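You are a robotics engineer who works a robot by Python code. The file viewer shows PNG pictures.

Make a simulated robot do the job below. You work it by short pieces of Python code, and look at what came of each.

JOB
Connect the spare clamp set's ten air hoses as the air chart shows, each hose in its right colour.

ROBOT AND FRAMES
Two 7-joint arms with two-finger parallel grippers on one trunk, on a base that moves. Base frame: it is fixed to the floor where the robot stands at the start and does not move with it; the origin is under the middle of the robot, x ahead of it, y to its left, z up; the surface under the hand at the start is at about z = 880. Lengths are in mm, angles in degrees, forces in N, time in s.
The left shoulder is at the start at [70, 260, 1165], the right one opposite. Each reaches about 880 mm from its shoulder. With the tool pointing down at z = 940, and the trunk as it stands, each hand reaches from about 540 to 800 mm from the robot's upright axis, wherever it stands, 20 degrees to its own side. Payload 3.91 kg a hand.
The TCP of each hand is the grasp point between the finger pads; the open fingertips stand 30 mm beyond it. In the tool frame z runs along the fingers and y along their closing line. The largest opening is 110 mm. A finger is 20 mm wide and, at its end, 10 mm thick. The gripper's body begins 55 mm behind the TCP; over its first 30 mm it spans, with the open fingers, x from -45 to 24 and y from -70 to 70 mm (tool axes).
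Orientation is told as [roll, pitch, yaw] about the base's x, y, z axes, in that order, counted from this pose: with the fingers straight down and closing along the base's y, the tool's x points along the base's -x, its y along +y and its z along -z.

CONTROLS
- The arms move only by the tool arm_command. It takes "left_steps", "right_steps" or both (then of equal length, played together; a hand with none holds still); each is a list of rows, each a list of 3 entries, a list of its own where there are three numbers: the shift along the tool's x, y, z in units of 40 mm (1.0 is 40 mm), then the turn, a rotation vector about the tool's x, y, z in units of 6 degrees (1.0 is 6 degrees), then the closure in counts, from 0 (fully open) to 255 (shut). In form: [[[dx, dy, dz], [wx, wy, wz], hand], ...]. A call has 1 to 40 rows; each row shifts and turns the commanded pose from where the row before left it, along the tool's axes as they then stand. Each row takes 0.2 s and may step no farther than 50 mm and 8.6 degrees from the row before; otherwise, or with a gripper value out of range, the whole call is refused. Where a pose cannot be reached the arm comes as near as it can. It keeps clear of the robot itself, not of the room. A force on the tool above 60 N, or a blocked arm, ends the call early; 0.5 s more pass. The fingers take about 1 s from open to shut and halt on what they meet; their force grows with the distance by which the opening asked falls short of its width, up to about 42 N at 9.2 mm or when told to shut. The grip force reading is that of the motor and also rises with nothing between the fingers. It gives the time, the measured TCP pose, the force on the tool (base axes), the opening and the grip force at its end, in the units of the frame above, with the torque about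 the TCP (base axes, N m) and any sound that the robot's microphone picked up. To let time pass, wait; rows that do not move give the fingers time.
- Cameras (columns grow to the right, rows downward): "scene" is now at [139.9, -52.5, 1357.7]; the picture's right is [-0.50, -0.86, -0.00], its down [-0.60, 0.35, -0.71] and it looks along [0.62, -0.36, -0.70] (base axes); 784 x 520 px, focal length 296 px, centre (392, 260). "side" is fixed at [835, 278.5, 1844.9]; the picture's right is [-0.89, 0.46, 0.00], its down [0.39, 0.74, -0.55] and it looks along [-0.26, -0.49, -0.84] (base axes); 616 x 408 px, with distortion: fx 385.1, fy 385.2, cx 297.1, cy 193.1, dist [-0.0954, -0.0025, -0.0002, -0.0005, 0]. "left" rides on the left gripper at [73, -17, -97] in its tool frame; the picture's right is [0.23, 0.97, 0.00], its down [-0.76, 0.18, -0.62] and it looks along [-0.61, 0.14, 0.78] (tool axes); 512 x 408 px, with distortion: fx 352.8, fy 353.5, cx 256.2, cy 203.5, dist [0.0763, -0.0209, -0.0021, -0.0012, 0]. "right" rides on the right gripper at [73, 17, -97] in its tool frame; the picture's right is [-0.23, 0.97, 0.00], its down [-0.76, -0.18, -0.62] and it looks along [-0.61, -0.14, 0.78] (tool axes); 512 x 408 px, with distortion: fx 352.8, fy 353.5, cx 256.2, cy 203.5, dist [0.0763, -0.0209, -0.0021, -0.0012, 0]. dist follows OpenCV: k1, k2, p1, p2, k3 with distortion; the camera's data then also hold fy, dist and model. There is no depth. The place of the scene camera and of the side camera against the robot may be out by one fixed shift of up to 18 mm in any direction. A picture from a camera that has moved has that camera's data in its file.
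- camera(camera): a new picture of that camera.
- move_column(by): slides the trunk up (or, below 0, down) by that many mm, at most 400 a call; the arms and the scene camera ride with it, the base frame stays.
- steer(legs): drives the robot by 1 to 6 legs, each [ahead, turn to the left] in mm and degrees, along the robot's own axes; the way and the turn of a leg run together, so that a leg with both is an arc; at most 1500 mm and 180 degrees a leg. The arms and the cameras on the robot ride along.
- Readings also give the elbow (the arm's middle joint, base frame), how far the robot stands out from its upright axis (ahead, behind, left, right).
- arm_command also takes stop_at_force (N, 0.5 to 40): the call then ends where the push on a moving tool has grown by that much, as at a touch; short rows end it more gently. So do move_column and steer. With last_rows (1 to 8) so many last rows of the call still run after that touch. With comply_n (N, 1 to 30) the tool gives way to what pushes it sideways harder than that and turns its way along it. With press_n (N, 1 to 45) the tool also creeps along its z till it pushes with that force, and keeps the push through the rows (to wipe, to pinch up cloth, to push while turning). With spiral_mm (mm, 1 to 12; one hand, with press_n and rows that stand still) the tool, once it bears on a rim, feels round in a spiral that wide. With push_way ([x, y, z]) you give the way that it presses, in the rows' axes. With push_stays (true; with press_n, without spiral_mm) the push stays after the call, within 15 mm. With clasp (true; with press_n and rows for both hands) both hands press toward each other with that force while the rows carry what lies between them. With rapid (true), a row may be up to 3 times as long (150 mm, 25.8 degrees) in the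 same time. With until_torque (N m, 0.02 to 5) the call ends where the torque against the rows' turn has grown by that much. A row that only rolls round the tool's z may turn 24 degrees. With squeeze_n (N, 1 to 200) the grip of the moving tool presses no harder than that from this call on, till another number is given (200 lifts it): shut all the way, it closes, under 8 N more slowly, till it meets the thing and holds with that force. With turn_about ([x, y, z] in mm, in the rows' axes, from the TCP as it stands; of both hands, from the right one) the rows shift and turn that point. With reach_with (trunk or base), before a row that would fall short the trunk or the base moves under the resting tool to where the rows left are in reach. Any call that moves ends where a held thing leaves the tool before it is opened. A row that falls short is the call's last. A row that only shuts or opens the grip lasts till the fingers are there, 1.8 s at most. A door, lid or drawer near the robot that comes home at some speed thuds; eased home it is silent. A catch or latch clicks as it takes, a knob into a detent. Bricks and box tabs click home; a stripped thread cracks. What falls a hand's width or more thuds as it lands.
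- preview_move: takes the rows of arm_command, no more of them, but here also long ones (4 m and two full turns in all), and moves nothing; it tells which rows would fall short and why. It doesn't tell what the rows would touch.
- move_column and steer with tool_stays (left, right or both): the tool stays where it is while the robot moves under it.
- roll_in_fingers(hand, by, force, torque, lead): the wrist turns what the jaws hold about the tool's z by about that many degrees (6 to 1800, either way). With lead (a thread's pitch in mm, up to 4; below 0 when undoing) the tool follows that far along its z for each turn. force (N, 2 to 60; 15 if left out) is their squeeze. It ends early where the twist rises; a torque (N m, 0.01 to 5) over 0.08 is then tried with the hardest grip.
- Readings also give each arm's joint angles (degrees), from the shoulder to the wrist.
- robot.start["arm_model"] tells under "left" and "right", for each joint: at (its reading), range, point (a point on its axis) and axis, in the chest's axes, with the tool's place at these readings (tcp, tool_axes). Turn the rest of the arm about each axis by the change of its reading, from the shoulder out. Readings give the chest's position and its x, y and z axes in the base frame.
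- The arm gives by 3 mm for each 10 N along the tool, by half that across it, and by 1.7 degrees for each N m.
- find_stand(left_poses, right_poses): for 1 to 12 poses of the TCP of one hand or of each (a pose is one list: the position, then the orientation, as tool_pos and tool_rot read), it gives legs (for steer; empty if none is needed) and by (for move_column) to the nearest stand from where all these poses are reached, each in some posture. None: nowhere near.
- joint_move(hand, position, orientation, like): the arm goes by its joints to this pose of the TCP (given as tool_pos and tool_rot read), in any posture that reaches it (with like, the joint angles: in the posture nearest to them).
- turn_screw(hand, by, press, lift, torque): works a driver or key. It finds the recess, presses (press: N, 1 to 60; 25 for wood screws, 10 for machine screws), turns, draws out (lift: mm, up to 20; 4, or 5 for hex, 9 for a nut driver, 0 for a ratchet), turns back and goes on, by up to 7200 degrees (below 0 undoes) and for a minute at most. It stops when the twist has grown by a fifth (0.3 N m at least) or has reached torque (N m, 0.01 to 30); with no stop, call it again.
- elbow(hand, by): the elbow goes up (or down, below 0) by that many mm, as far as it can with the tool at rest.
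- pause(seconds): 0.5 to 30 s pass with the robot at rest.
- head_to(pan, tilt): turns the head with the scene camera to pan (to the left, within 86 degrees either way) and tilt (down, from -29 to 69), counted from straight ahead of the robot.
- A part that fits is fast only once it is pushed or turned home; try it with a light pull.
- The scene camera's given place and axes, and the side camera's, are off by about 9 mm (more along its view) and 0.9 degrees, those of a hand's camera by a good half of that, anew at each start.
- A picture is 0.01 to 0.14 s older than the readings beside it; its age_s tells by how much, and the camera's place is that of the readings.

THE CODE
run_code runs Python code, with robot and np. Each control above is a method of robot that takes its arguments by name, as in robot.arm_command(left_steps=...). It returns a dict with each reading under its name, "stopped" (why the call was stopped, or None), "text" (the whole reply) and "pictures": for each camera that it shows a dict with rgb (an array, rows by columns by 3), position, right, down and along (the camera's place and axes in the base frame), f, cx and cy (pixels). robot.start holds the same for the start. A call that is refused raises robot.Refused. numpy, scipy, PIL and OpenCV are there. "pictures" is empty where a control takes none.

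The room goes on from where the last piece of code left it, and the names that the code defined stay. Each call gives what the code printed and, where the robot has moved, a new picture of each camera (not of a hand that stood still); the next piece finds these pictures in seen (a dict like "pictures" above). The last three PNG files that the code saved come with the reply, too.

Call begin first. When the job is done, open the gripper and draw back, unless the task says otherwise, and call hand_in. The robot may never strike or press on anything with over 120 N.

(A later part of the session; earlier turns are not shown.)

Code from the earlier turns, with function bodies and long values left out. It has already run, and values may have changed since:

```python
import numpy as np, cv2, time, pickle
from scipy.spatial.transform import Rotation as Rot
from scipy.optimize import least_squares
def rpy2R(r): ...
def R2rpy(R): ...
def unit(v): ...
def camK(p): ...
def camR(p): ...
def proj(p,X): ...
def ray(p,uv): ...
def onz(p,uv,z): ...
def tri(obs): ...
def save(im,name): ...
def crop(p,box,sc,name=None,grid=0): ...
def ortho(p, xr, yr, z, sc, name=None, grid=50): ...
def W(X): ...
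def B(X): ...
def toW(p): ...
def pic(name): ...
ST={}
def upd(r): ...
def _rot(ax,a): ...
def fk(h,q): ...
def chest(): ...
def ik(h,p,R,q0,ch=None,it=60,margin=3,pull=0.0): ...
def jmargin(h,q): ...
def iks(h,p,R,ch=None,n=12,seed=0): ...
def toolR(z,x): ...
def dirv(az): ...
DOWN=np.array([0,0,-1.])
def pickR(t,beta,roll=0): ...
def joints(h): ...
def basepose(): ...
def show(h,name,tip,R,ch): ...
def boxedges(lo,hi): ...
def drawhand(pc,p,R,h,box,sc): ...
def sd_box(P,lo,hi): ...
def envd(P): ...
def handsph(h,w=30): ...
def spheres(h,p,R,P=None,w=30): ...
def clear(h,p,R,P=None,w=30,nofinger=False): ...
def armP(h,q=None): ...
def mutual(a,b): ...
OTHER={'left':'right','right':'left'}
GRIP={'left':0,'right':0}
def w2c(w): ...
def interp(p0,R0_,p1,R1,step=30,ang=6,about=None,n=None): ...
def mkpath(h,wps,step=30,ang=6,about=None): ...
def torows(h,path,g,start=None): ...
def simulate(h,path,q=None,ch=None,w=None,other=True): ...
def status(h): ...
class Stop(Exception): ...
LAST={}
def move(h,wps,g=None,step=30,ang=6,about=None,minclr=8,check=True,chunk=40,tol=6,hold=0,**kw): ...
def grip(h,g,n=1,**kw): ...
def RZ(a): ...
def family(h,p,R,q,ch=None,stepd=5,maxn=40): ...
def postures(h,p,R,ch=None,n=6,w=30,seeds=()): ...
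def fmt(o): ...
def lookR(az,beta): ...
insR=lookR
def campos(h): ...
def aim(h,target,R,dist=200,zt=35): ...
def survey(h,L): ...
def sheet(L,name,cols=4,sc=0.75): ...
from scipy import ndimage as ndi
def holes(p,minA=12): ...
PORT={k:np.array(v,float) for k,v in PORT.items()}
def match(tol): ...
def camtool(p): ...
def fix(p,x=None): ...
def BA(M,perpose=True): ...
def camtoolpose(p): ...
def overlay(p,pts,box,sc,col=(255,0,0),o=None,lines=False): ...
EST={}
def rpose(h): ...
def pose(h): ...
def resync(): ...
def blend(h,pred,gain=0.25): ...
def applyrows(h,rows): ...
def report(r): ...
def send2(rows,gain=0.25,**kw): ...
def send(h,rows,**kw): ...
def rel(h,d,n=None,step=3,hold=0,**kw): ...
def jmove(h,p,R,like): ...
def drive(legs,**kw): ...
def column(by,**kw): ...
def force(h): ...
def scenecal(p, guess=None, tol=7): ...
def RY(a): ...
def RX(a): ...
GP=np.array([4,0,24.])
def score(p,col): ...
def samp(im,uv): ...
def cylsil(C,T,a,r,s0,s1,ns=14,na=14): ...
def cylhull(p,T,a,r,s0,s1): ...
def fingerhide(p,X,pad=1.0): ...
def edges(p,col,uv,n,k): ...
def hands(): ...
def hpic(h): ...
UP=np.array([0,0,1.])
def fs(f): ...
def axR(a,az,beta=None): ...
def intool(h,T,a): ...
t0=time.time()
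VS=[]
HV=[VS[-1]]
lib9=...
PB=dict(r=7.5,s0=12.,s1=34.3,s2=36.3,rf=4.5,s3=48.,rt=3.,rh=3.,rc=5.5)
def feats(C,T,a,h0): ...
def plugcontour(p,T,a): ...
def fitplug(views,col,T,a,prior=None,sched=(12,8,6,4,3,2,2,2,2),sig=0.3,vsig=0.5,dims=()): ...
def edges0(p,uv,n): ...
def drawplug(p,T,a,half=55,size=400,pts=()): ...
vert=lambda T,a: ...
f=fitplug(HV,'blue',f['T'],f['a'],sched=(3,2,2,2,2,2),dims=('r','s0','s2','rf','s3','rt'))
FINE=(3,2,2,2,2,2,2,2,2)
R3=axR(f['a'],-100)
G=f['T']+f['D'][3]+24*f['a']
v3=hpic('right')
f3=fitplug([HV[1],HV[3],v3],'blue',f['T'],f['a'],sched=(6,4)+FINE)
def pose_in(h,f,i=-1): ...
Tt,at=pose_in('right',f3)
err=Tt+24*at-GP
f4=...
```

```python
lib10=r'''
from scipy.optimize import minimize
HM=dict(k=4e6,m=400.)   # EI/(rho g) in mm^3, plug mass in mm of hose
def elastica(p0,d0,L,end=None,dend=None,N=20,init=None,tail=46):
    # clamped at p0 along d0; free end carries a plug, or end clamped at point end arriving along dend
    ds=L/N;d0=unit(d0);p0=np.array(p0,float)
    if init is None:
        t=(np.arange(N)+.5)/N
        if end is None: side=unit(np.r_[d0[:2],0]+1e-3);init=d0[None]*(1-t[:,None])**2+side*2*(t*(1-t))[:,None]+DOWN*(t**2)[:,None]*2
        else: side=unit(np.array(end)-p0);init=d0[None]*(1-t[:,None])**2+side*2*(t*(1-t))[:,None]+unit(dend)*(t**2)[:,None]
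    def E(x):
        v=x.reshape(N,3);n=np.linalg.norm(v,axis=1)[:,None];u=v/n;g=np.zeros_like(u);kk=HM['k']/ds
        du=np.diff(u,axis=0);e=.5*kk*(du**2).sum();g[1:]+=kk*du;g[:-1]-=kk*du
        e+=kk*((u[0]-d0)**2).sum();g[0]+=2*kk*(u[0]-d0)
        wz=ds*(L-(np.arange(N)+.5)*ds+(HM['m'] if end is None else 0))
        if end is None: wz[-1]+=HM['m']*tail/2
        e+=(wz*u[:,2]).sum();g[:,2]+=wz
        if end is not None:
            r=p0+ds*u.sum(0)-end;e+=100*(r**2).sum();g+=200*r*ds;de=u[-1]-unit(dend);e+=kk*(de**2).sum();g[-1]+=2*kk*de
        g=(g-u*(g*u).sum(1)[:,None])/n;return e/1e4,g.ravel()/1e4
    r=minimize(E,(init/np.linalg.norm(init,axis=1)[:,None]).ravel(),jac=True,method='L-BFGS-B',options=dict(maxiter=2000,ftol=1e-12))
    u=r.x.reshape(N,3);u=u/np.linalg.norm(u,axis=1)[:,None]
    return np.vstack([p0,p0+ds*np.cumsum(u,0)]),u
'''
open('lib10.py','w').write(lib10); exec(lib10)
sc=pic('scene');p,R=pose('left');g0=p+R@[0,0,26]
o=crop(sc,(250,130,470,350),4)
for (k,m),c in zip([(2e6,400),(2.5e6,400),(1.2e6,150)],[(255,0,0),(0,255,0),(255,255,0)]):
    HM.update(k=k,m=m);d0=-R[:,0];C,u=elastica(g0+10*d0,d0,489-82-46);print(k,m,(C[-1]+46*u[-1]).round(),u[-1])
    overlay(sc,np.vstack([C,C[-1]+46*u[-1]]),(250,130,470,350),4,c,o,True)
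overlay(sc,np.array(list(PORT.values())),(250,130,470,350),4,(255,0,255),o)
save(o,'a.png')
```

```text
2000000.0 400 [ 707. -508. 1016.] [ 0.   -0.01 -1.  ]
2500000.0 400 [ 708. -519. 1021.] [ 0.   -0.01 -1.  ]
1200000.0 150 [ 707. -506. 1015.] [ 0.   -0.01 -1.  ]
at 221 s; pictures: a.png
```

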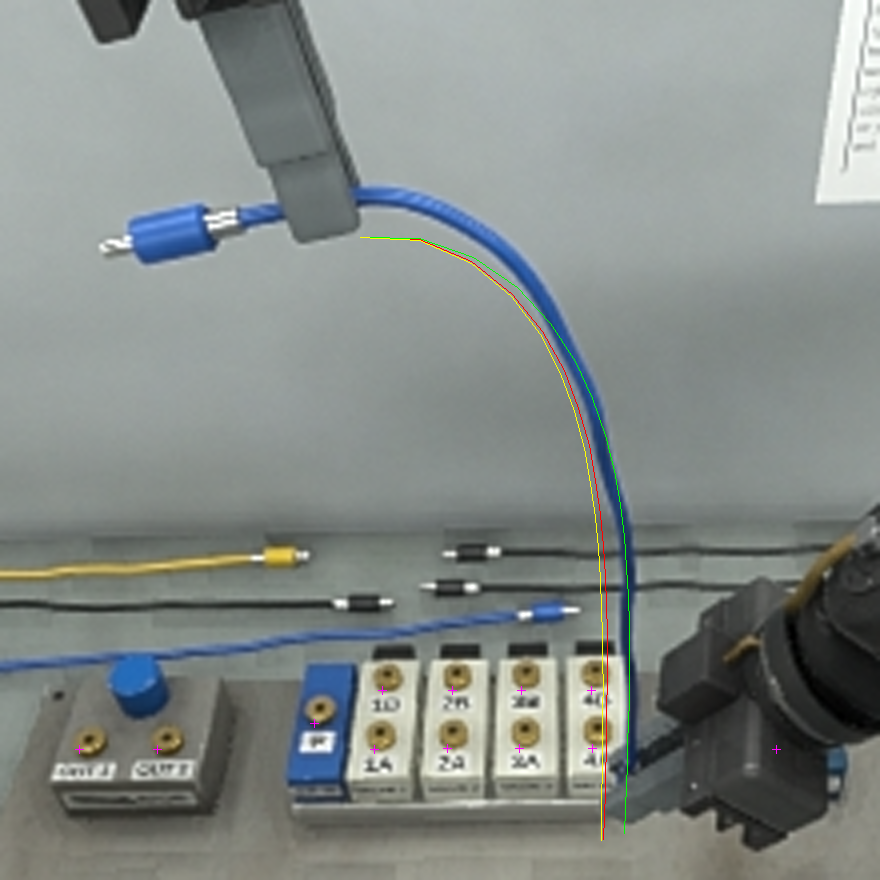

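```python
HM.update(k=2.4e6,m=400)
HOLD={}
HOLD['right']=pose_in('right',f4)
LH=489.
def hang(h,p,R,L=None):
    Tt,at=HOLD[h];T=p+R@Tt;a=R@at
    return elastica(T+46*a,a,(L or LH)-92)
def mkpath2(targets,step=20,ang=5,n=None):
    ns=[len(interp(*pose(h),np.array(t[0],float),t[1],step,ang)) for h,t in targets.items()];n=n or max(ns)
    return {h:interp(*pose(h),np.array(t[0],float),t[1],n=n) for h,t in targets.items()}
def smooth2(targets,step=20,ang=5):
    n=int(np.ceil(1.55*max(len(interp(*pose(h),np.array(t[0],float),t[1],step,ang)) for h,t in targets.items())))+2;out={}
    for h,(p1,R1) in targets.items():
        p0,R0_=pose(h);rv=Rot.from_matrix(R0_.T@R1).as_rotvec();tt=(1-np.cos(np.pi*np.arange(1,n+1)/n))/2
        out[h]=[(p0+(np.array(p1)-p0)*t,R0_@Rot.from_rotvec(rv*t).as_matrix()) for t in tt]
    return out
def simulate2(P2):
    q={h:joints(h) for h in OTHER};out={h:dict(err=0,clr=(1e9,),jm=1e9) for h in P2};wm=(1e9,);n=len(next(iter(P2.values())))
    for i in range(n):
        sp={}
        for h in OTHER:
            w=ST[h+'_gripper_width']
            if h in P2:
                p,R=P2[h][i];q[h],e,P=ik(h,p,R,q[h],margin=1);o=out[h];o['err']=max(o['err'],round(float(e),1));c=clear(h,p,R,P,w,True)
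                if c[0]<o['clr'][0]: o['clr']=c+(i,)
                o['jm']=min(o['jm'],round(jmargin(h,q[h]).min()));o['q']=q[h].round();o['elb']=P[3].round()
            else: p,R=pose(h);P=armP(h)
            sp[h]=spheres(h,p,R,P,w)
        m=mutual(sp['left'],sp['right'])
        if m[0]<wm[0]: wm=m+(i,)
    out['mut']=wm;return out
def move2(targets,step=20,ang=5,minclr=10,minmut=5,hold=0,tol=6,dry=False,**kw):
    P2=smooth2(targets,step,ang);sm=simulate2(P2)
    if dry: print(sm);return sm
    if sm['mut'][0]<minmut or any(sm[h]['clr'][0]<minclr or sm[h]['err']>8 for h in P2): raise Stop('check: '+str(sm))
    for h in P2: P2[h]=P2[h]+[P2[h][-1]]*hold
    n=len(next(iter(P2.values())))
    for i in range(0,n,40):
        r=send2({h:torows(h,P2[h][i:i+40],GRIP[h]) for h in P2},**kw)
        if r['stopped']: raise Stop(str(r['stopped'])+' '+status('left')+' '+status('right'))
    for h in P2:
        p,R=pose(h);e=np.linalg.norm(p-P2[h][-1][0]);ea=np.degrees(Rot.from_matrix(R.T@P2[h][-1][1]).magnitude())
        if e>tol or ea>tol/2: raise Stop(f'short by {e:.1f} mm {ea:.1f} deg '+status(h))
    return r
for lean in (20,35):
    Rr=insR(-90,38-lean);pr=np.array([740,-520,1290.])-Rr@GP;C,u=hang('right',pr,Rr);print(lean,'B tip',(C[-1]+46*u[-1]).round(),u[-1],'top',C[:,2].max())
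    g=C[-1]-26*u[-1]
    for be in (60,75):
        Rl=insR(90,be);move2({'right':(pr,Rr),'left':(g-Rl@[0,0,26],Rl)},dry=True)
```

```text
in tool: centre [ 4.51  0.68 24.62] beta 37.2 ay -0.003
20 B tip [ 740. -397.  960.] [ 0.    0.01 -1.  ] top 1330.218350979117
{'right': {'err': 0.3, 'clr': (112.3, 'cam', 'levers', 0), 'jm': 21, 'q': array([ 119.,   16., -101.,   97.,  -63.,   29.,   90.]), 'elb': array([ 625., -824., 1569.])}, 'left': {'err': 0.3, 'clr': (45.9, 'cam', 'levers', 31), 'jm': 16, 'q': array([  75.,   42., -109.,   95.,  -14.,   23.,   57.]), 'elb': array([ 586.,    1., 1304.])}, 'mut': (94.3, 'finger', 'finger', 16)}
{'right': {'err': 0.3, 'clr': (112.3, 'cam', 'levers', 0), 'jm': 21, 'q': array([ 119.,   16., -101.,   97.,  -63.,   29.,   90.]), 'elb': array([ 625., -824., 1569.])}, 'left': {'err': 0.3, 'clr': (14.0, 'cam', 'levers', 31), 'jm': 16, 'q': array([  65.,   42., -105.,   88.,   -2.,   37.,   55.]), 'elb': array([ 566.,    4., 1258.])}, 'mut': (93.2, 'finger', 'finger', 16)}
35 B tip [ 740. -396.  943.] [ 0.    0.01 -1.  ] top 1320.1568804259064
{'right': {'err': 0.3, 'clr': (112.4, 'cam', 'levers', 0), 'jm': 11, 'q': array([ 124.,    4., -107.,   89.,  -73.,   34.,   86.]), 'elb': array([ 617., -746., 1596.])}, 'left': {'err': 0.3, 'clr': (30.8, 'cam', 'levers', 32), 'jm': 16, 'q': array([  73.,   41., -110.,   93.,  -13.,   24.,   55.]), 'elb': array([ 586.,   -3., 1294.])}, 'mut': (89.7, 'finger', 'body', 14)}
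{'right': {'err': 0.3, 'clr': (112.4, 'cam', 'levers', 0), 'jm': 11, 'q': array([ 124.,    4., -107.,   89.,  -73.,   34.,   86.]), 'elb': array([ 617., -746., 1596.])}, 'left': {'err': 0.3, 'clr': (6.4, 'cam', 'levers', 32), 'jm': 16, 'q': array([  63.,   41., -105.,   86.,   -1.,   38.,   54.]), 'elb': array([ 565.,   -2., 1249.])}, 'mut': (89.0, 'finger', 'body', 14)}
at 221 s; pictures: none, as the robot has not moved
```

```python
Rr=insR(-95,30);Rl=insR(92,35)
move2({'right':(np.array([730,-550,1200.])-Rr@GP,Rr),'left':(np.array([730,-300,1260.])-Rl@[0,0,26],Rl)})
sc1=pic('scene')
Rr=insR(-90,20);pr=np.array([740,-520,1345.])-Rr@GP;C,u=hang('right',pr,Rr);g=C[-1]-26*u[-1]+[0,15,3];Rl=insR(90,62)
move2({'right':(pr,Rr),'left':(g-Rl@[0,0,26],Rl)},hold=2)
print(status('left'));print(status('right'))
crop(sc1,(150,0,650,420),2,'a.png');
```

```text
left: p=[ 740.3 -360.2 1104.3] z=[ 0.   -0.88 -0.47] x=[-0.    0.47 -0.88] F=[-0.7 -0.2  0.1] w=4.7 gf=42.1 q=[  81.   46. -108.  101.  -15.   25.   61.] elb=[ 572.   25. 1336.] clr=(97.2, 'fore', 'chart')
right: p=[ 740.  -524.2 1369. ] z=[ 0.    0.34 -0.94] x=[ 0.   -0.94 -0.34] F=[ 0.  -0.1 -1. ] w=13.4 gf=42.2 q=[ 125.   16. -100.   94.  -64.   36.   88.] elb=[ 606. -826. 1594.] clr=(232.0, 'body', 'wall')
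at 229 s; pictures: scene, right, left, side, a.png
```

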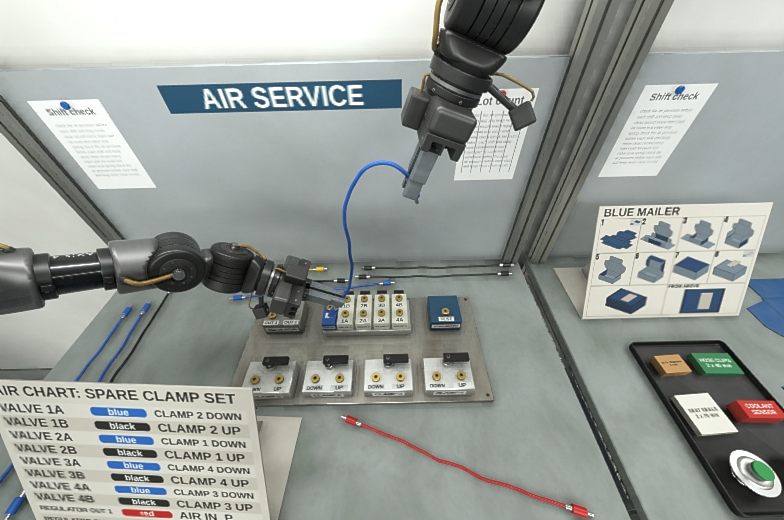

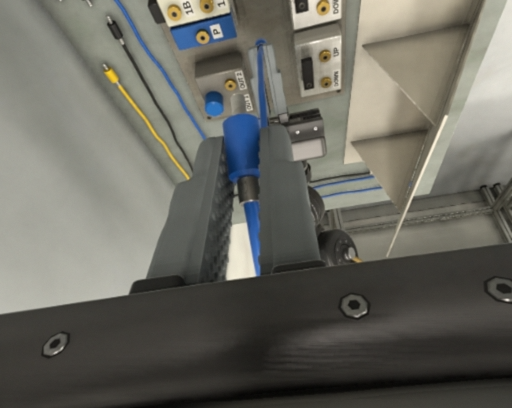

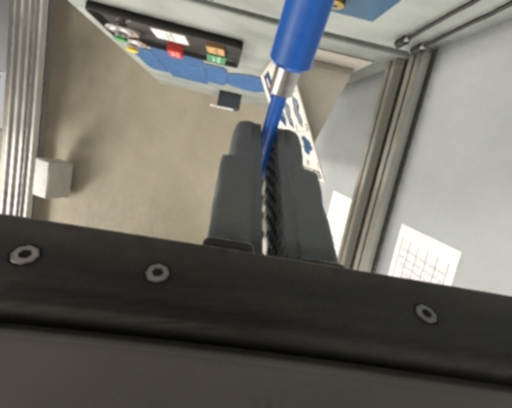

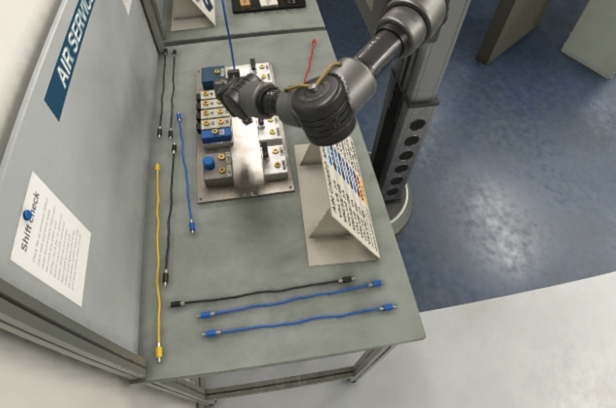

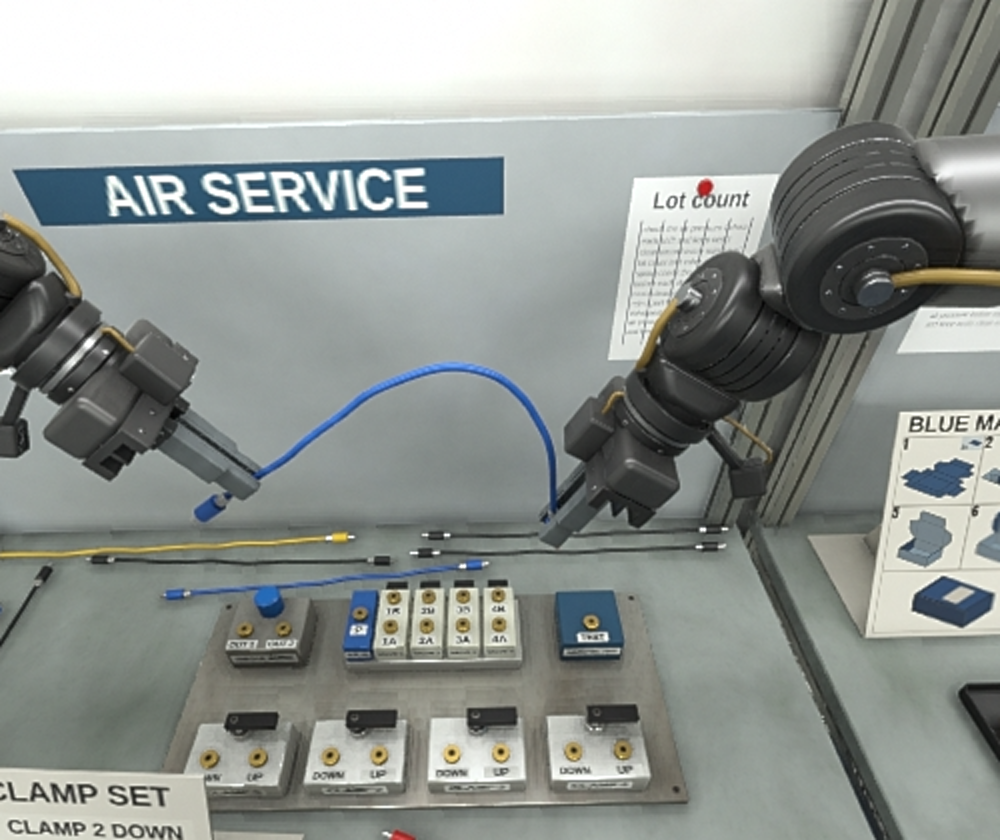

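```python
lib11=r'''
def findplug(p,col,T,a,rad=70,show=False):
    S_=score(p,col);H,W_=S_.shape;best=None;c=T+24*a;d=c-p['position']
    for k in (0.88,1.0,1.13):
        T2=p['position']+d*k-24*a;uv=proj(p,T2+24*a)[0];n=60;K=np.zeros((2*n+1,2*n+1),np.float32)
        def mask(r,s0,s1):
            m=np.zeros_like(K);cv2.fillConvexPoly(m,np.round((cylhull(p,T2,a,r,s0,s1)[:,0]-uv+n)*8).astype(np.int32),1,cv2.LINE_8,3);return m
        mi=mask(6.8,12.5,34.5);mo=np.clip(mask(11,7,44)-mask(7.8,11,37),0,1);mh=mask(2.3,48,62)*(1-mask(4.5,36,46))
        K=mi/mi.sum()-mo/mo.sum()+0.25*mh/max(mh.sum(),1)
        Rm=cv2.filter2D(S_,-1,K,borderType=cv2.BORDER_REPLICATE);Y,X=np.mgrid[:H,:W_];dd=np.hypot(X-uv[0],Y-uv[1]);Rm=Rm-0.15*(dd/rad)**2;Rm[dd>rad]=-1
        j=np.unravel_index(Rm.argmax(),Rm.shape)
        if best is None or Rm[j]>best[0]: best=(float(Rm[j]),p['position']+ray(p,(j[1],j[0]))[0]*np.linalg.norm(d)*k-24*a)
    return best[1],round(best[0],2)
def settle(h,col,T,a,maxt=40,thr=0.35):
    # wait till the plug rests in this hand's picture
    t0=ST['time']
    while True:
        L=[]
        for i in range(3):
            v=hpic(h);T,sc_=findplug(v,col,T,a);f=fitplug([v],col,T,a,prior=lambda T_,a_:np.r_[(a_-a)/0.05,(T_-T)@unit(T-v['position'])/8],sched=(5,3,2,2));c=f['T']+24*f['a']
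            uv=proj(v,c)[0];L.append(np.r_[uv,np.linalg.norm(c-v['position'])/6])
            if i<2: upd(robot.pause(seconds=0.7))
        sp=np.ptp(np.array(L),axis=0).max()
        if sp<thr*2 or ST['time']-t0>maxt: break
        upd(robot.pause(seconds=8))
    print(f'  settled {ST["time"]-t0:.0f}s spread {sp:.2f} score {sc_}',fs(f));return v,f
'''
open('lib11.py','w').write(lib11); exec(lib11)
grip('left',w2c(14),n=4);upd(robot.pause(seconds=2));grip('left',w2c(55),n=4)
C,u=hang('right',*pose('right'));Tg=C[-1]+46*u[-1];print(Tg)
R=insR(90,45);move('left',[(Tg+24*UP-R@GP-R[:,2]*45,R)],step=10,ang=3)
v1,f1=settle('left','blue',Tg,UP)
save(drawplug(v1,f1['T'],f1['a'],70,500),'a.png')
```

```text
[ 740.21 -396.95 1016.85]
  settled 1s spread 0.62 score 1.18 T=[ 744.3 -404.9 1006.6] a=[-0.    0.01  1.  ] n=[61] med=0.08 inl=0.93
at 237 s; pictures: scene, left, side, a.png
```

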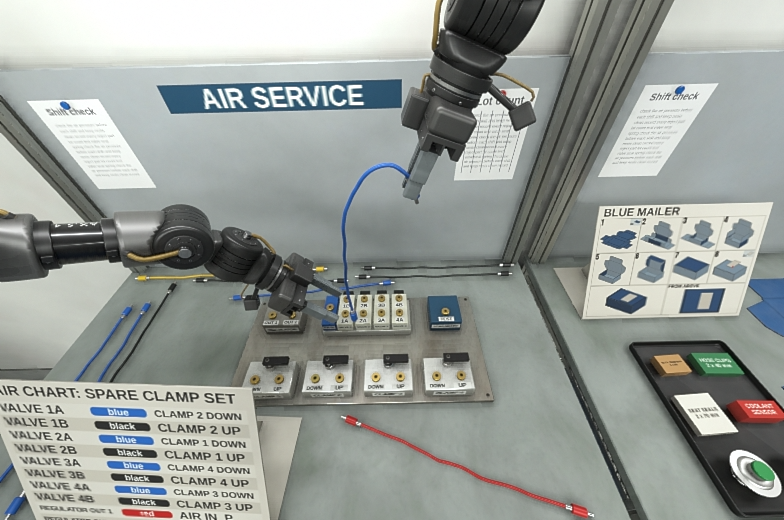

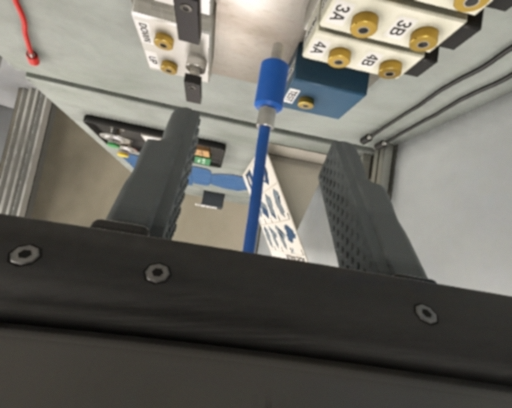

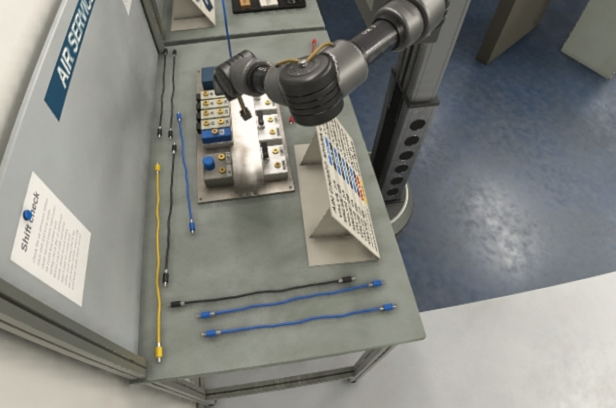

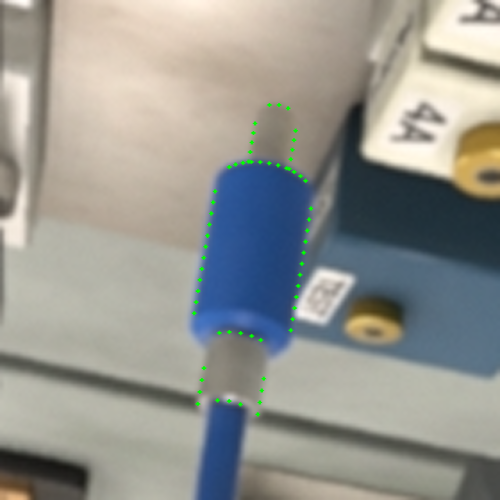

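```python
lib12=r'''
YOFF={'left':0.0,'right':0.7}
def gp(h): return GP+np.array([0,YOFF[h],0])
def inhand(h,col,sigp=2.0,sigb=2.0,sched=(4,)+FINE,v=None):
    Tt,at=HOLD[h];v=hpic(h) if v is None else v;p,R=v['tool'];c0=Tt+24*at
    def prior(T,a):
        c=R.T@(T+24*a-p);a2=R.T@a
        return np.r_[(c-c0)/np.array([sigp,1.0,sigp]),(a2-at)/np.array([np.radians(sigb),0.015,np.radians(sigb)])]
    f=fitplug([v],col,p+R@Tt,R@at,prior=prior,sched=sched);Tt2,at2=R.T@(f['T']-p),R.T@f['a']
    print(f"  inhand {h}: centre {(Tt2+24*at2).round(2)} beta {np.degrees(np.arctan2(-at2[0],-at2[2])):.1f} ay {at2[1]:.3f} tip {Tt2.round(2)} n={f['n']} med={f['med']} inl={f['inl']}")
    return v,f,(Tt2,at2)
def airgrasp(h,col,T,az,daz,a=UP,first=None,name='a.png',d0=45):
    V=[]
    if first is None:
        R=axR(a,az+daz,45);move2({h:(T+24*a-R@GP-R[:,2]*d0,R)},step=15,ang=4)
        first=settle(h,col,T,a)
    v,f=first;V.append(v);T,a=f['T'],f['a']
    R=axR(a,az,40);move2({h:(T+24*a-R@GP-R[:,2]*35,R)},step=10,ang=3)
    v,f=settle(h,col,T,a);V.append(v)
    f=fitplug(V,col,f['T'],f['a'],sched=(8,6,4)+FINE,vsig=0.7);print('  2 views',fs(f),np.abs(f['D']).max().round(1))
    if f['inl']<0.6 or min(f['n'])<20: save(np.hstack([drawplug(v,f['T']+d,f['a'],70,400) for v,d in zip(V,f['D'])]),name);raise Stop('poor fit')
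    R=axR(f['a'],az);G=f['T']+f['D'][-1]+24*f['a'];GRIP[h]=w2c(32)
    move2({h:(G-R@gp(h),R)},step=8,ang=3,hold=2,minmut=0);V.append(hpic(h))
    f=fitplug(V,col,f['T'],f['a'],sched=(6,4)+FINE,vsig=0.7);print('  3 views',fs(f),np.abs(f['D']).max().round(1));Tt,at=pose_in(h,f)
    O=[drawplug(v,f['T']+d,f['a'],70,380) for v,d in zip(V,f['D'])];err=Tt+24*at-gp(h)
    if np.linalg.norm(err)>4 or f['inl']<0.6 or f['n'][-1]<20: save(np.hstack(O),name);raise Stop('plug not where expected')
    rel(h,pose(h)[1]@err,hold=1);grip(h,255,n=6);at[1]=0;at=unit(at);HOLD[h]=(gp(h)-24*at,at)
    v,f,HOLD[h]=inhand(h,col);O.append(drawplug(v,f['T'],f['a'],70,380));save(np.hstack(O),name);print(status(h))
    if not 11.5<ST[h+'_gripper_width']<15.5: raise Stop('odd width')
'''
open('lib12.py','w').write(lib12); exec(lib12)
airgrasp('left','blue',f1['T'],85,30)
```

```text
settled 1s spread 0.14 score 1.08 T=[ 744.5 -401.3 1008.7] a=[0.02 0.02 1.  ] n=[63] med=0.17 inl=0.9
  settled 1s spread 0.20 score 1.17 T=[ 744.3 -403.  1007.7] a=[-0.    0.01  1.  ] n=[64] med=0.07 inl=0.98
  2 views T=[ 744.3 -401.  1009.3] a=[0.   0.04 1.  ] n=[62, 63] med=0.12 inl=0.94 0.1
  3 views T=[ 744.4 -401.2 1009.1] a=[-0.    0.04  1.  ] n=[62, 63, 62] med=0.1 inl=0.96 0.2
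  in tool: centre [ 3.86  0.26 23.66] beta 37.9 ay -0.002
  inhand left: centre [ 3.72  0.94 23.75] beta 38.3 ay 0.001 tip [18.58  0.92 42.6 ] n=[38] med=0.1 inl=1.0
left: p=[ 745.3 -388.  1053.3] z=[-0.06 -0.64 -0.76] x=[ 0.07  0.76 -0.65] F=[-0.  -0.6  0.1] w=13.1 gf=42.0 q=[  88.   33. -115.   97.  -29.   16.   62.] elb=[ 627.  -50. 1366.] clr=(101.2, 'cam', 'levers')
at 252 s; pictures: scene, left, side, a.png
```

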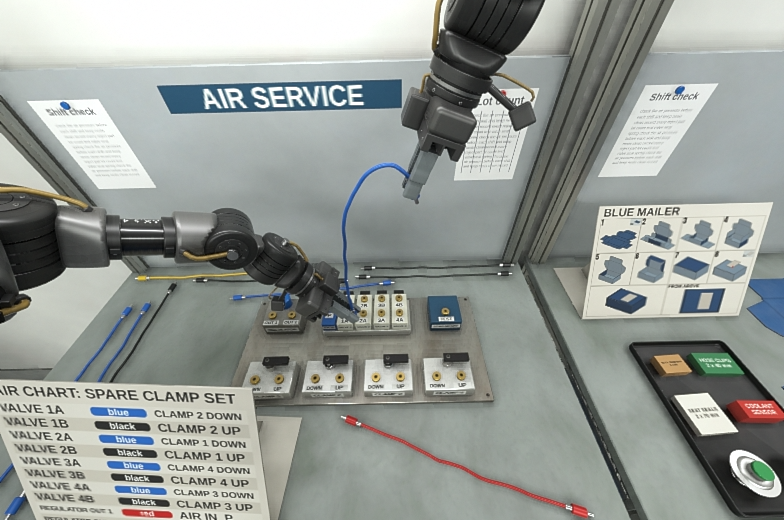

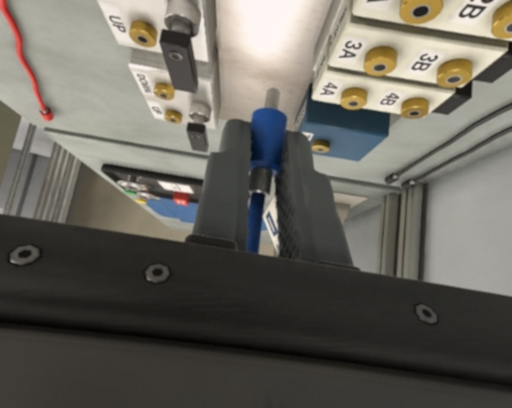

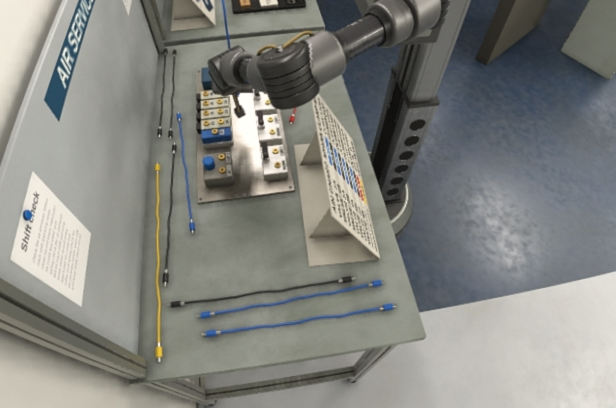

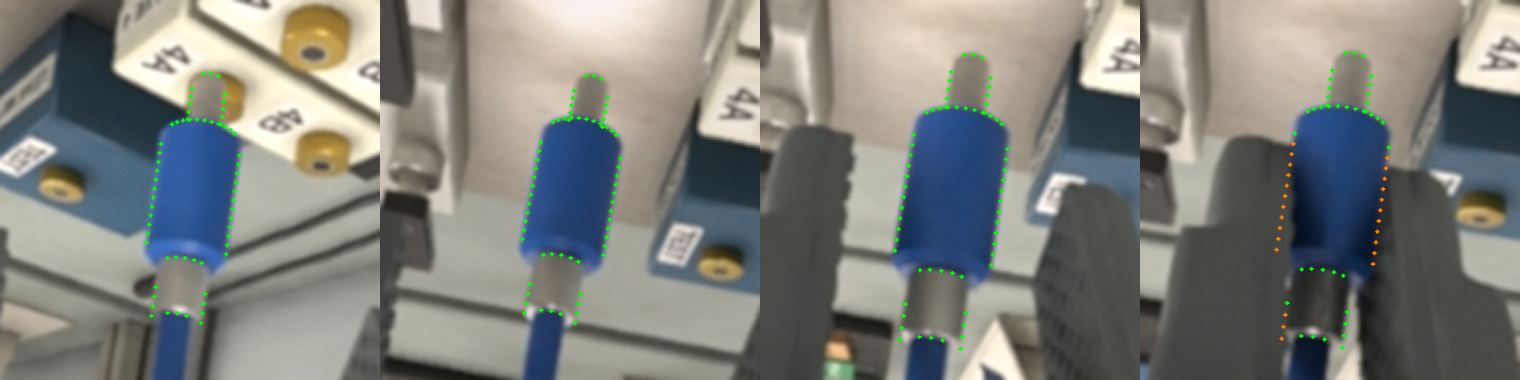

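```python
lib13=r'''
def holdpose(h,tip,az,a=UP):
    Tt,at=HOLD[h];a=unit(a)
    def fr(u,v):
        v=unit(v-u*(v@u));return np.stack([u,v,np.cross(u,v)],1)
    R=fr(a,dirv(az))@fr(at,np.array([0,0,-1.])).T
    return np.array(tip,float)-R@Tt,R
def tipof(h):
    p,R=pose(h);return p+R@HOLD[h][0],R@HOLD[h][1]
DONE={}
def portfix(v,tol=9,st=1.0,sr=0.12,guess=np.zeros(3)):
    Hs=holes(v,6);nm=[k for k in PORT if k not in DONE];X=np.array([PORT[k] for k in nm])+guess;c=(X-v['position'])@camR(v).T
    ok=(c[:,2]>60)&(c[:,2]<420)&(np.hypot(c[:,0],c[:,1])<c[:,2]);uv=proj(v,X);M=[]
    for i in np.where(ok)[0]:
        if len(Hs):
            d=np.linalg.norm(Hs[:,:2]-uv[i],axis=1);j=d.argmin()
            if d[j]<tol*150/c[i,2]+1: M.append((nm[i],Hs[j,:2]))
    if not M: return guess,np.eye(3),[],np.zeros(0)
    X=np.array([PORT[k] for k,_ in M]);U=np.array([u for _,u in M]);c0=v['tool'][0]
    def tf(x): return (X-c0)@Rot.from_rotvec(np.radians(x[3:])).as_matrix().T+c0+x[:3]
    r=least_squares(lambda x:np.r_[((proj(v,tf(x))-U)/0.2).ravel(),(x[:3]-guess)/st,x[3:]/sr],np.r_[guess,0,0,0],loss='soft_l1',f_scale=2)
    return r.x[:3],Rot.from_rotvec(np.radians(r.x[3:])).as_matrix(),[k for k,_ in M],np.linalg.norm(proj(v,tf(r.x))-U,axis=1)
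def portat(v,k,**kw):
    d,Q,ks,e=portfix(v,**kw);c0=v['tool'][0];X=Q@(PORT[k]-c0)+c0+d
    print(f'  port {k}: shift {(X-PORT[k]).round(2)} from {ks} err {e.round(1)}');return X,ks
def align(h,col,k,az,above,**kw):
    v,f,HOLD[h]=inhand(h,col,sigp=0.7,sigb=1.0);X,ks=portat(v,k,**kw);T,a=tipof(h);print('  tip-port',(T-X).round(2),'tilt',np.degrees(a[:2]).round(1))
    return v,f,X
'''
open('lib13.py','w').write(lib13); exec(lib13)
YOFF['left']=0.9
v,f,HOLD['right']=inhand('right','blue')
tl=holdpose('left',(720,-280,1060),85);tr=holdpose('right',(780,-480,1150),-95)
move2({'left':tl,'right':tr})
tl=holdpose('left',PORT['C1D']+[15,-10,60],80);tr=holdpose('right',PORT['2A']+[0,0,25],-100)
move2({'left':tl,'right':tr},hold=2)
print(status('left'));print(status('right'))
v,f,X=align('right','blue','2A',-100,25)
save(drawplug(v,f['T'],f['a'],110,800,[X]),'a.png')
```

```text
inhand right: centre [ 4.33  0.62 25.03] beta 37.7 ay 0.001 tip [19.    0.6  44.02] n=[41] med=0.1 inl=0.85
left: p=[ 666.3 -175.7 1037.9] z=[-0.11 -0.61 -0.78] x=[ 0.14  0.77 -0.62] F=[-0.2  0.3 -0.8] w=13.0 gf=42.6 q=[  92.   60. -124.  104.  -37.   26.   36.] elb=[ 509.   86. 1381.] clr=(23.8, 'body', 'gusset')
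right: p=[ 807.2 -423.3 1022.1] z=[ 0.11  0.6  -0.79] x=[-0.14 -0.78 -0.61] F=[0.1 0.1 0.1] w=13.4 gf=42.3 q=[  81.    8. -108.   75.  -32.    5.   78.] elb=[ 668. -773. 1322.] clr=(86.4, 'cam', 'valves')
  inhand right: centre [ 4.25  0.61 25.06] beta 37.6 ay 0.002 tip [18.9   0.57 44.06] n=[42] med=0.12 inl=1.0
  port 2A: shift [-0.62  1.03 -1.81] from ['1A', '1B', '2A', '2B'] err [0.2 0.2 0.1 0.1]
  tip-port [ 0.54 -0.89 27.18] tilt [-0. -0.]
at 260 s; pictures: scene, right, left, side, a.png
```

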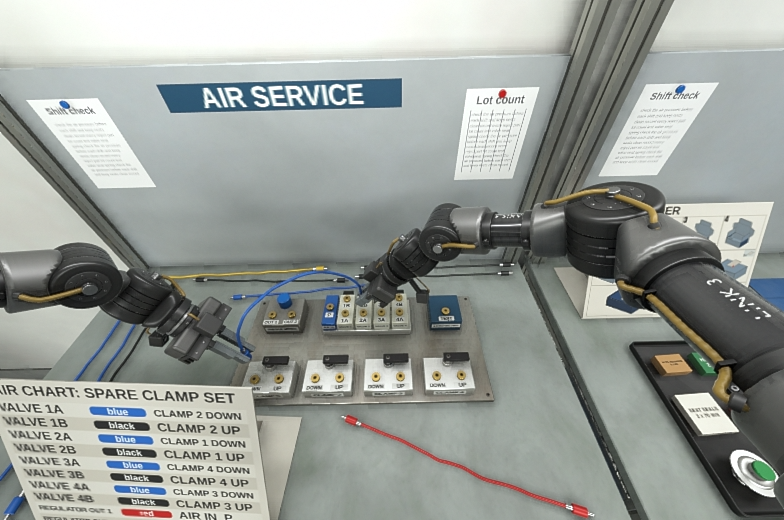

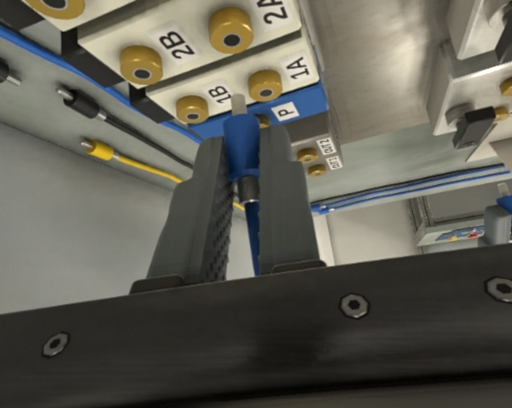

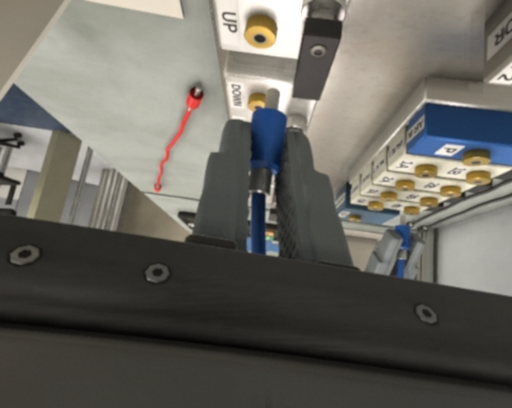

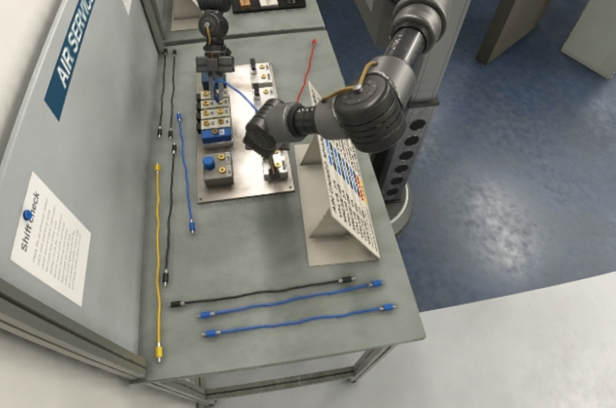

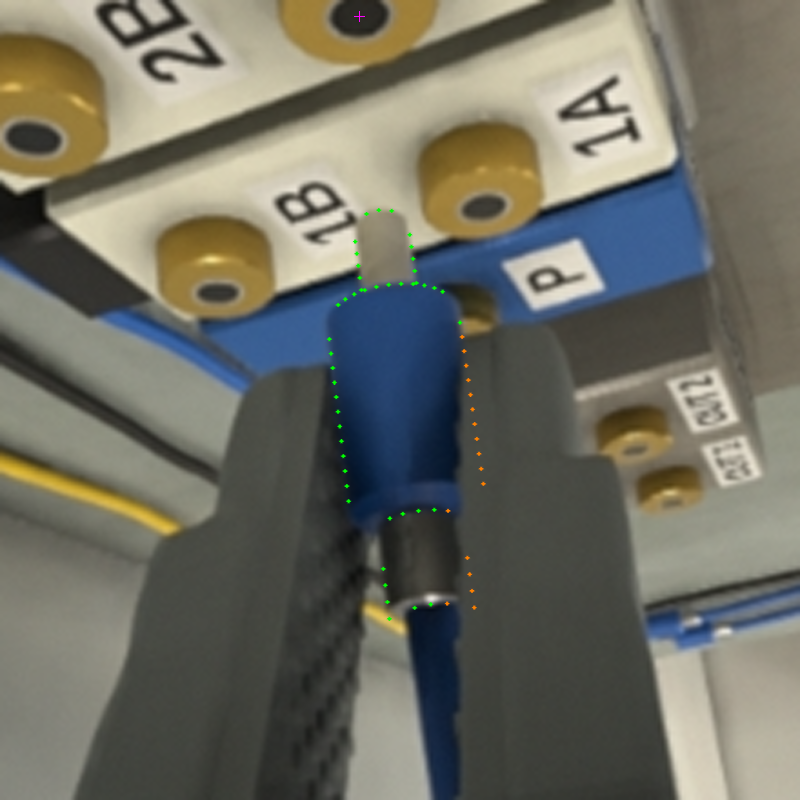

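```python
T,a=tipof('right');rel('right',X+[0,0,7]-T,hold=2)
v,f,X=align('right','blue','2A',-100,7,guess=X-PORT['2A'],st=0.6);o1=drawplug(v,f['T'],f['a'],70,500,[X])
T,a=tipof('right');rel('right',X+[0,0,3]-T,hold=3);F0=force('right');print(F0)
r=rel('right',(0,0,-14),n=14,hold=0,stop_at_force=6);T,a=tipof('right');print(r['stopped'],'tip-port',T-X,force('right')-F0)
r=upd(robot.pause(seconds=1));LAST['r']=r;print(force('right')-F0)
v,f,_=inhand('right','blue');save(np.hstack([o1,drawplug(v,f['T'],f['a'],70,500,[X])]),'a.png')
```

```text
inhand right: centre [ 4.29  0.61 25.02] beta 37.5 ay 0.001 tip [18.9   0.58 44.06] n=[45] med=0.12 inl=0.98
  port 2A: shift [-0.87  2.11 -0.87] from ['2A', '2B', '3B'] err [0.1 0.1 0. ]
  tip-port [ 0.25 -1.08  6.06] tilt [-0.  -0.1]
[-0.26  0.29 -0.07]
   >> ["stopped in row 14 (right hand): the force on the tool changed by as much as was asked; the commanded pose now lies on the row's line, as far along as the tool got"]
stopped in row 14 (right hand): the force on the tool changed by as much as was asked; the commanded pose now lies on the row's line, as far along as the tool got tip-port [ 0.86 -1.15 -5.42] [ 1.12 -0.01 -0.53]
[ 0.37 -0.62 -0.15]
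  inhand right: centre [ 4.46  0.68 24.78] beta 37.7 ay -0.000 tip [19.13  0.68 43.77] n=[40] med=0.1 inl=0.93
at 267 s; pictures: scene, right, side, a.png
```

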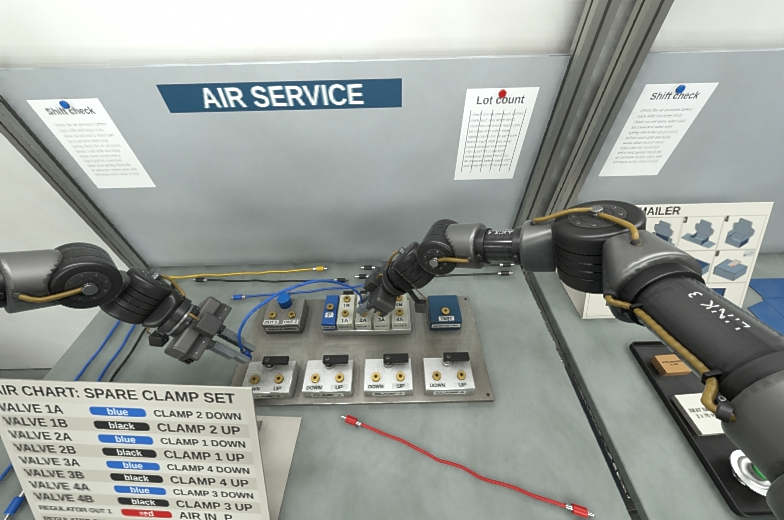

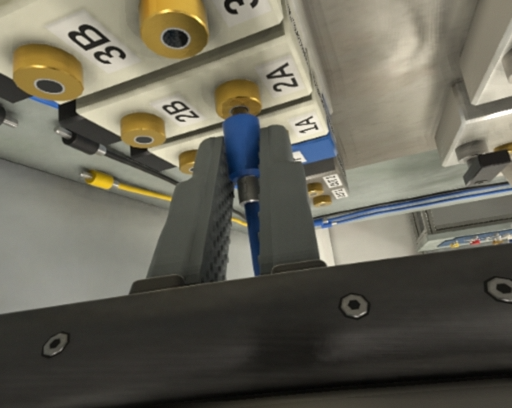

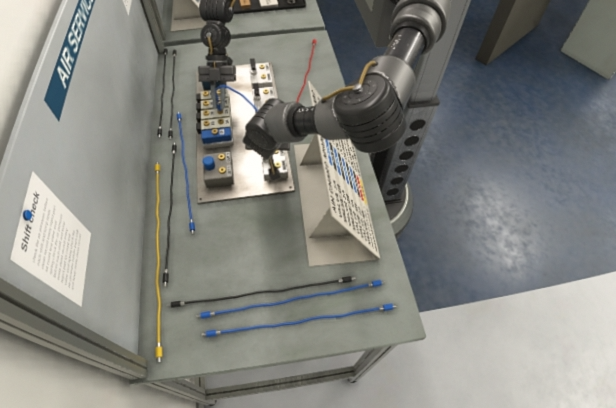

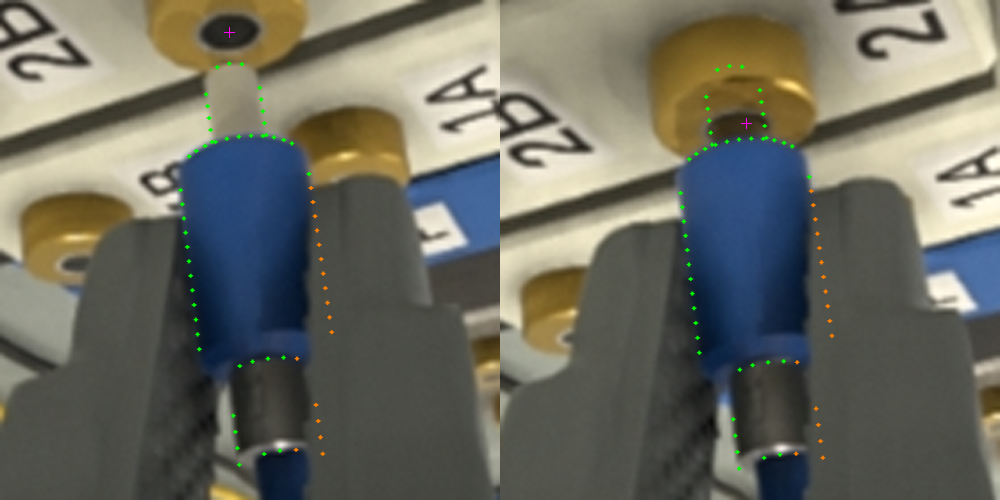

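```python
for i in range(9):
    r=rel('right',(0,0,-1.5),n=2,hold=3);p_r=rpose('right')[0];EST['right']=(EST['right'][0],EST['right'][1])
    Tm=p_r+pose('right')[1]@HOLD['right'][0];F=force('right')-F0
    print(i,'tip-port',(Tm-X).round(1),'F',F.round(1),'tq',W(ST['right_ft_torque']).round(2))
    if F[2]>24: break
v,f,_=inhand('right','blue');save(drawplug(v,f['T'],f['a'],70,500,[X]),'a.png')
```

```text
0 tip-port [ 0.7 -1.3 -5.5] F [1.9 0.6 2.7] tq [ 0.07 -0.09 -0.05]
1 tip-port [ 0.7 -1.5 -5.5] F [1.9 0.4 6.3] tq [ 0.13 -0.1  -0.02]
2 tip-port [ 0.6 -1.6 -5.7] F [2.1 0.2 8.3] tq [ 0.16 -0.11  0.02]
3 tip-port [ 1.3  0.6 -8.2] F [-0.2 -1.4 10. ] tq [ 0.06 -0.    0.01]
4 tip-port [ 0.2  0.3 -9.8] F [-0.4 -0.6 10.4] tq [ 0.08 -0.02 -0.03]
   >> ['heard: snap']
5 tip-port [  0.3  -0.5 -12. ] F [-0.4 -1.5  9.2] tq [ 0.03 -0.   -0.01]
6 tip-port [  0.1  -0.5 -12.1] F [ 1.3 -1.5 10.5] tq [ 0.06 -0.04 -0.01]
7 tip-port [  0.5  -0.1 -12.1] F [ 1.5 -0.8 14.6] tq [ 0.06 -0.05 -0.02]
8 tip-port [  0.4  -0.2 -12.1] F [ 0.8 -2.  16.3] tq [0.07 0.01 0.03]
  inhand right: centre [ 4.49  0.58 24.97] beta 38.7 ay 0.003 tip [19.5   0.51 43.69] n=[35] med=0.17 inl=1.0
at 277 s; pictures: scene, right, side, a.png
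```

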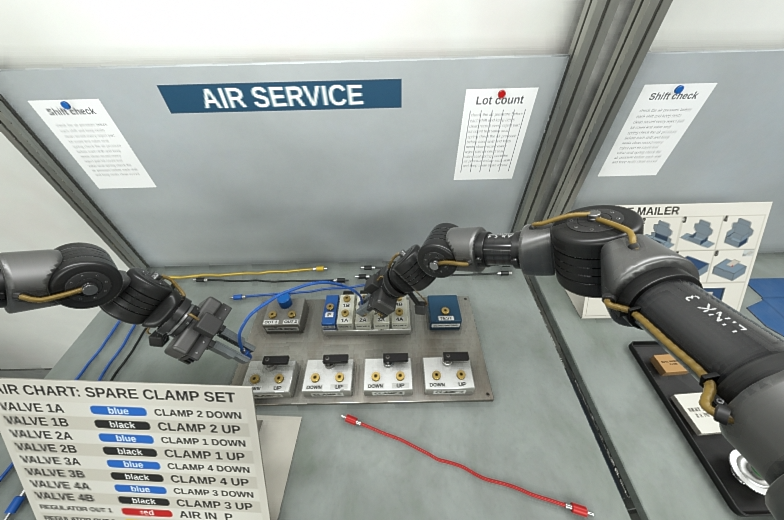

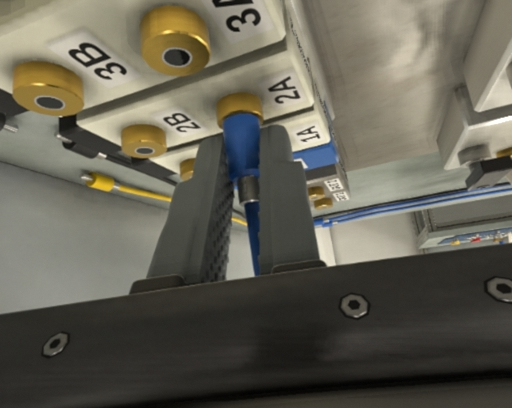

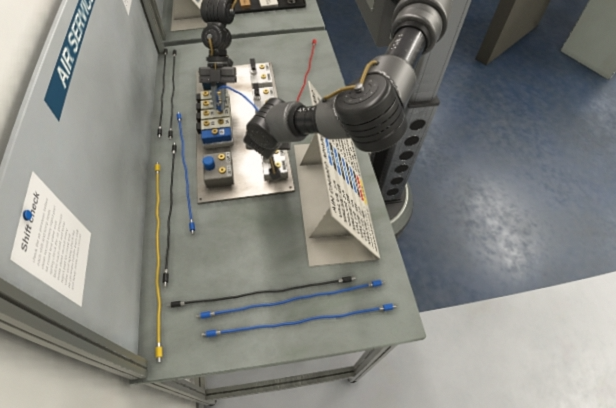

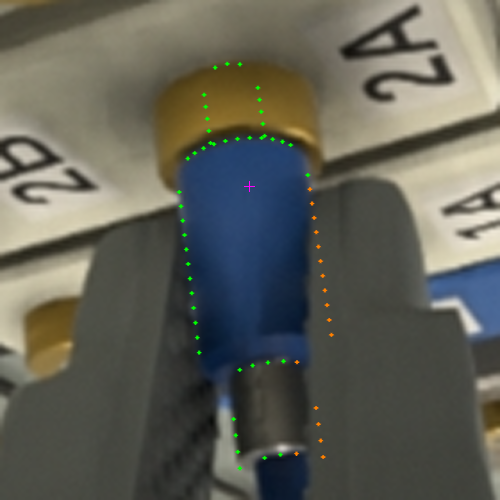

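```python
for i,dz in enumerate([4,2.5,1.2,1.0]):
    r=rel('right',(0,0,dz),n=2,hold=3);Tm=rpose('right')[0]+pose('right')[1]@HOLD['right'][0];F=force('right')-F0
    print(i,'tip-port',(Tm-X).round(1),'F',F.round(1))
    if F[2]<-4: break
```

```text
0 tip-port [  0.5  -0.1 -12.1] F [ 1.5  0.2 10.2]
1 tip-port [  0.5  -0.1 -12. ] F [1.6 1.2 4.8]
2 tip-port [  0.5  -0.1 -12. ] F [2.2 1.  2.7]
3 tip-port [  0.6  -0.  -12. ] F [0.4 1.7 1.1]
at 282 s; pictures: scene, side
```

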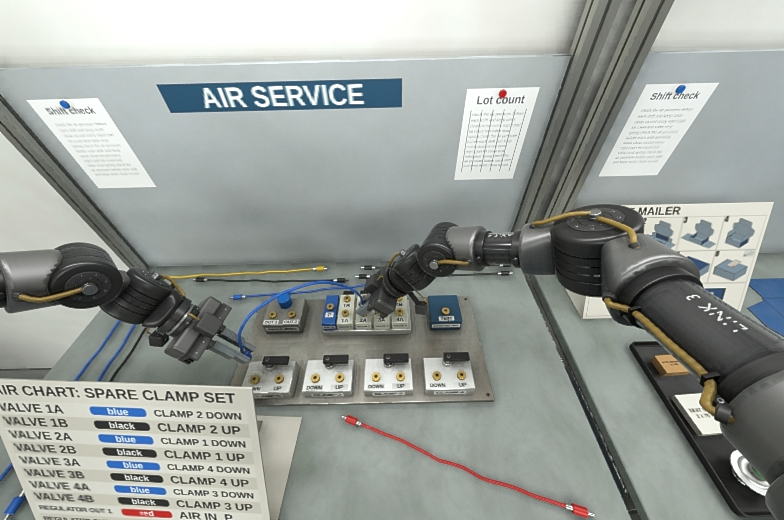

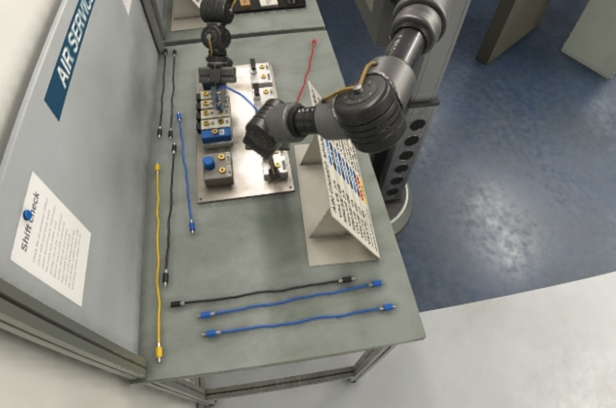

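```python
for i,dz in enumerate([1.6,1.5,-2.3]):
    r=rel('right',(0,0,dz),n=2,hold=3);Tm=rpose('right')[0]+pose('right')[1]@HOLD['right'][0];F=force('right')-F0
    print(i,'tip-port',(Tm-X).round(1),'F',F.round(1))
EST['right']=rpose('right')
grip('right',w2c(28),n=4);DONE['2A']='blue'
p,R=pose('right');move('right',[(p-R[:,2]*35,R)],step=8,hold=2)
v=hpic('right');crop(v,(130,0,380,200),4,'a.png');
```

```text
0 tip-port [  0.6   0.1 -12. ] F [ 1.9  2.3 -2.8]
1 tip-port [  0.5  -0.1 -12. ] F [ 1.9  2.9 -5. ]
2 tip-port [  0.5  -0.3 -12.1] F [ 1.9  1.6 -0.9]
at 288 s; pictures: scene, right, side, a.png
```

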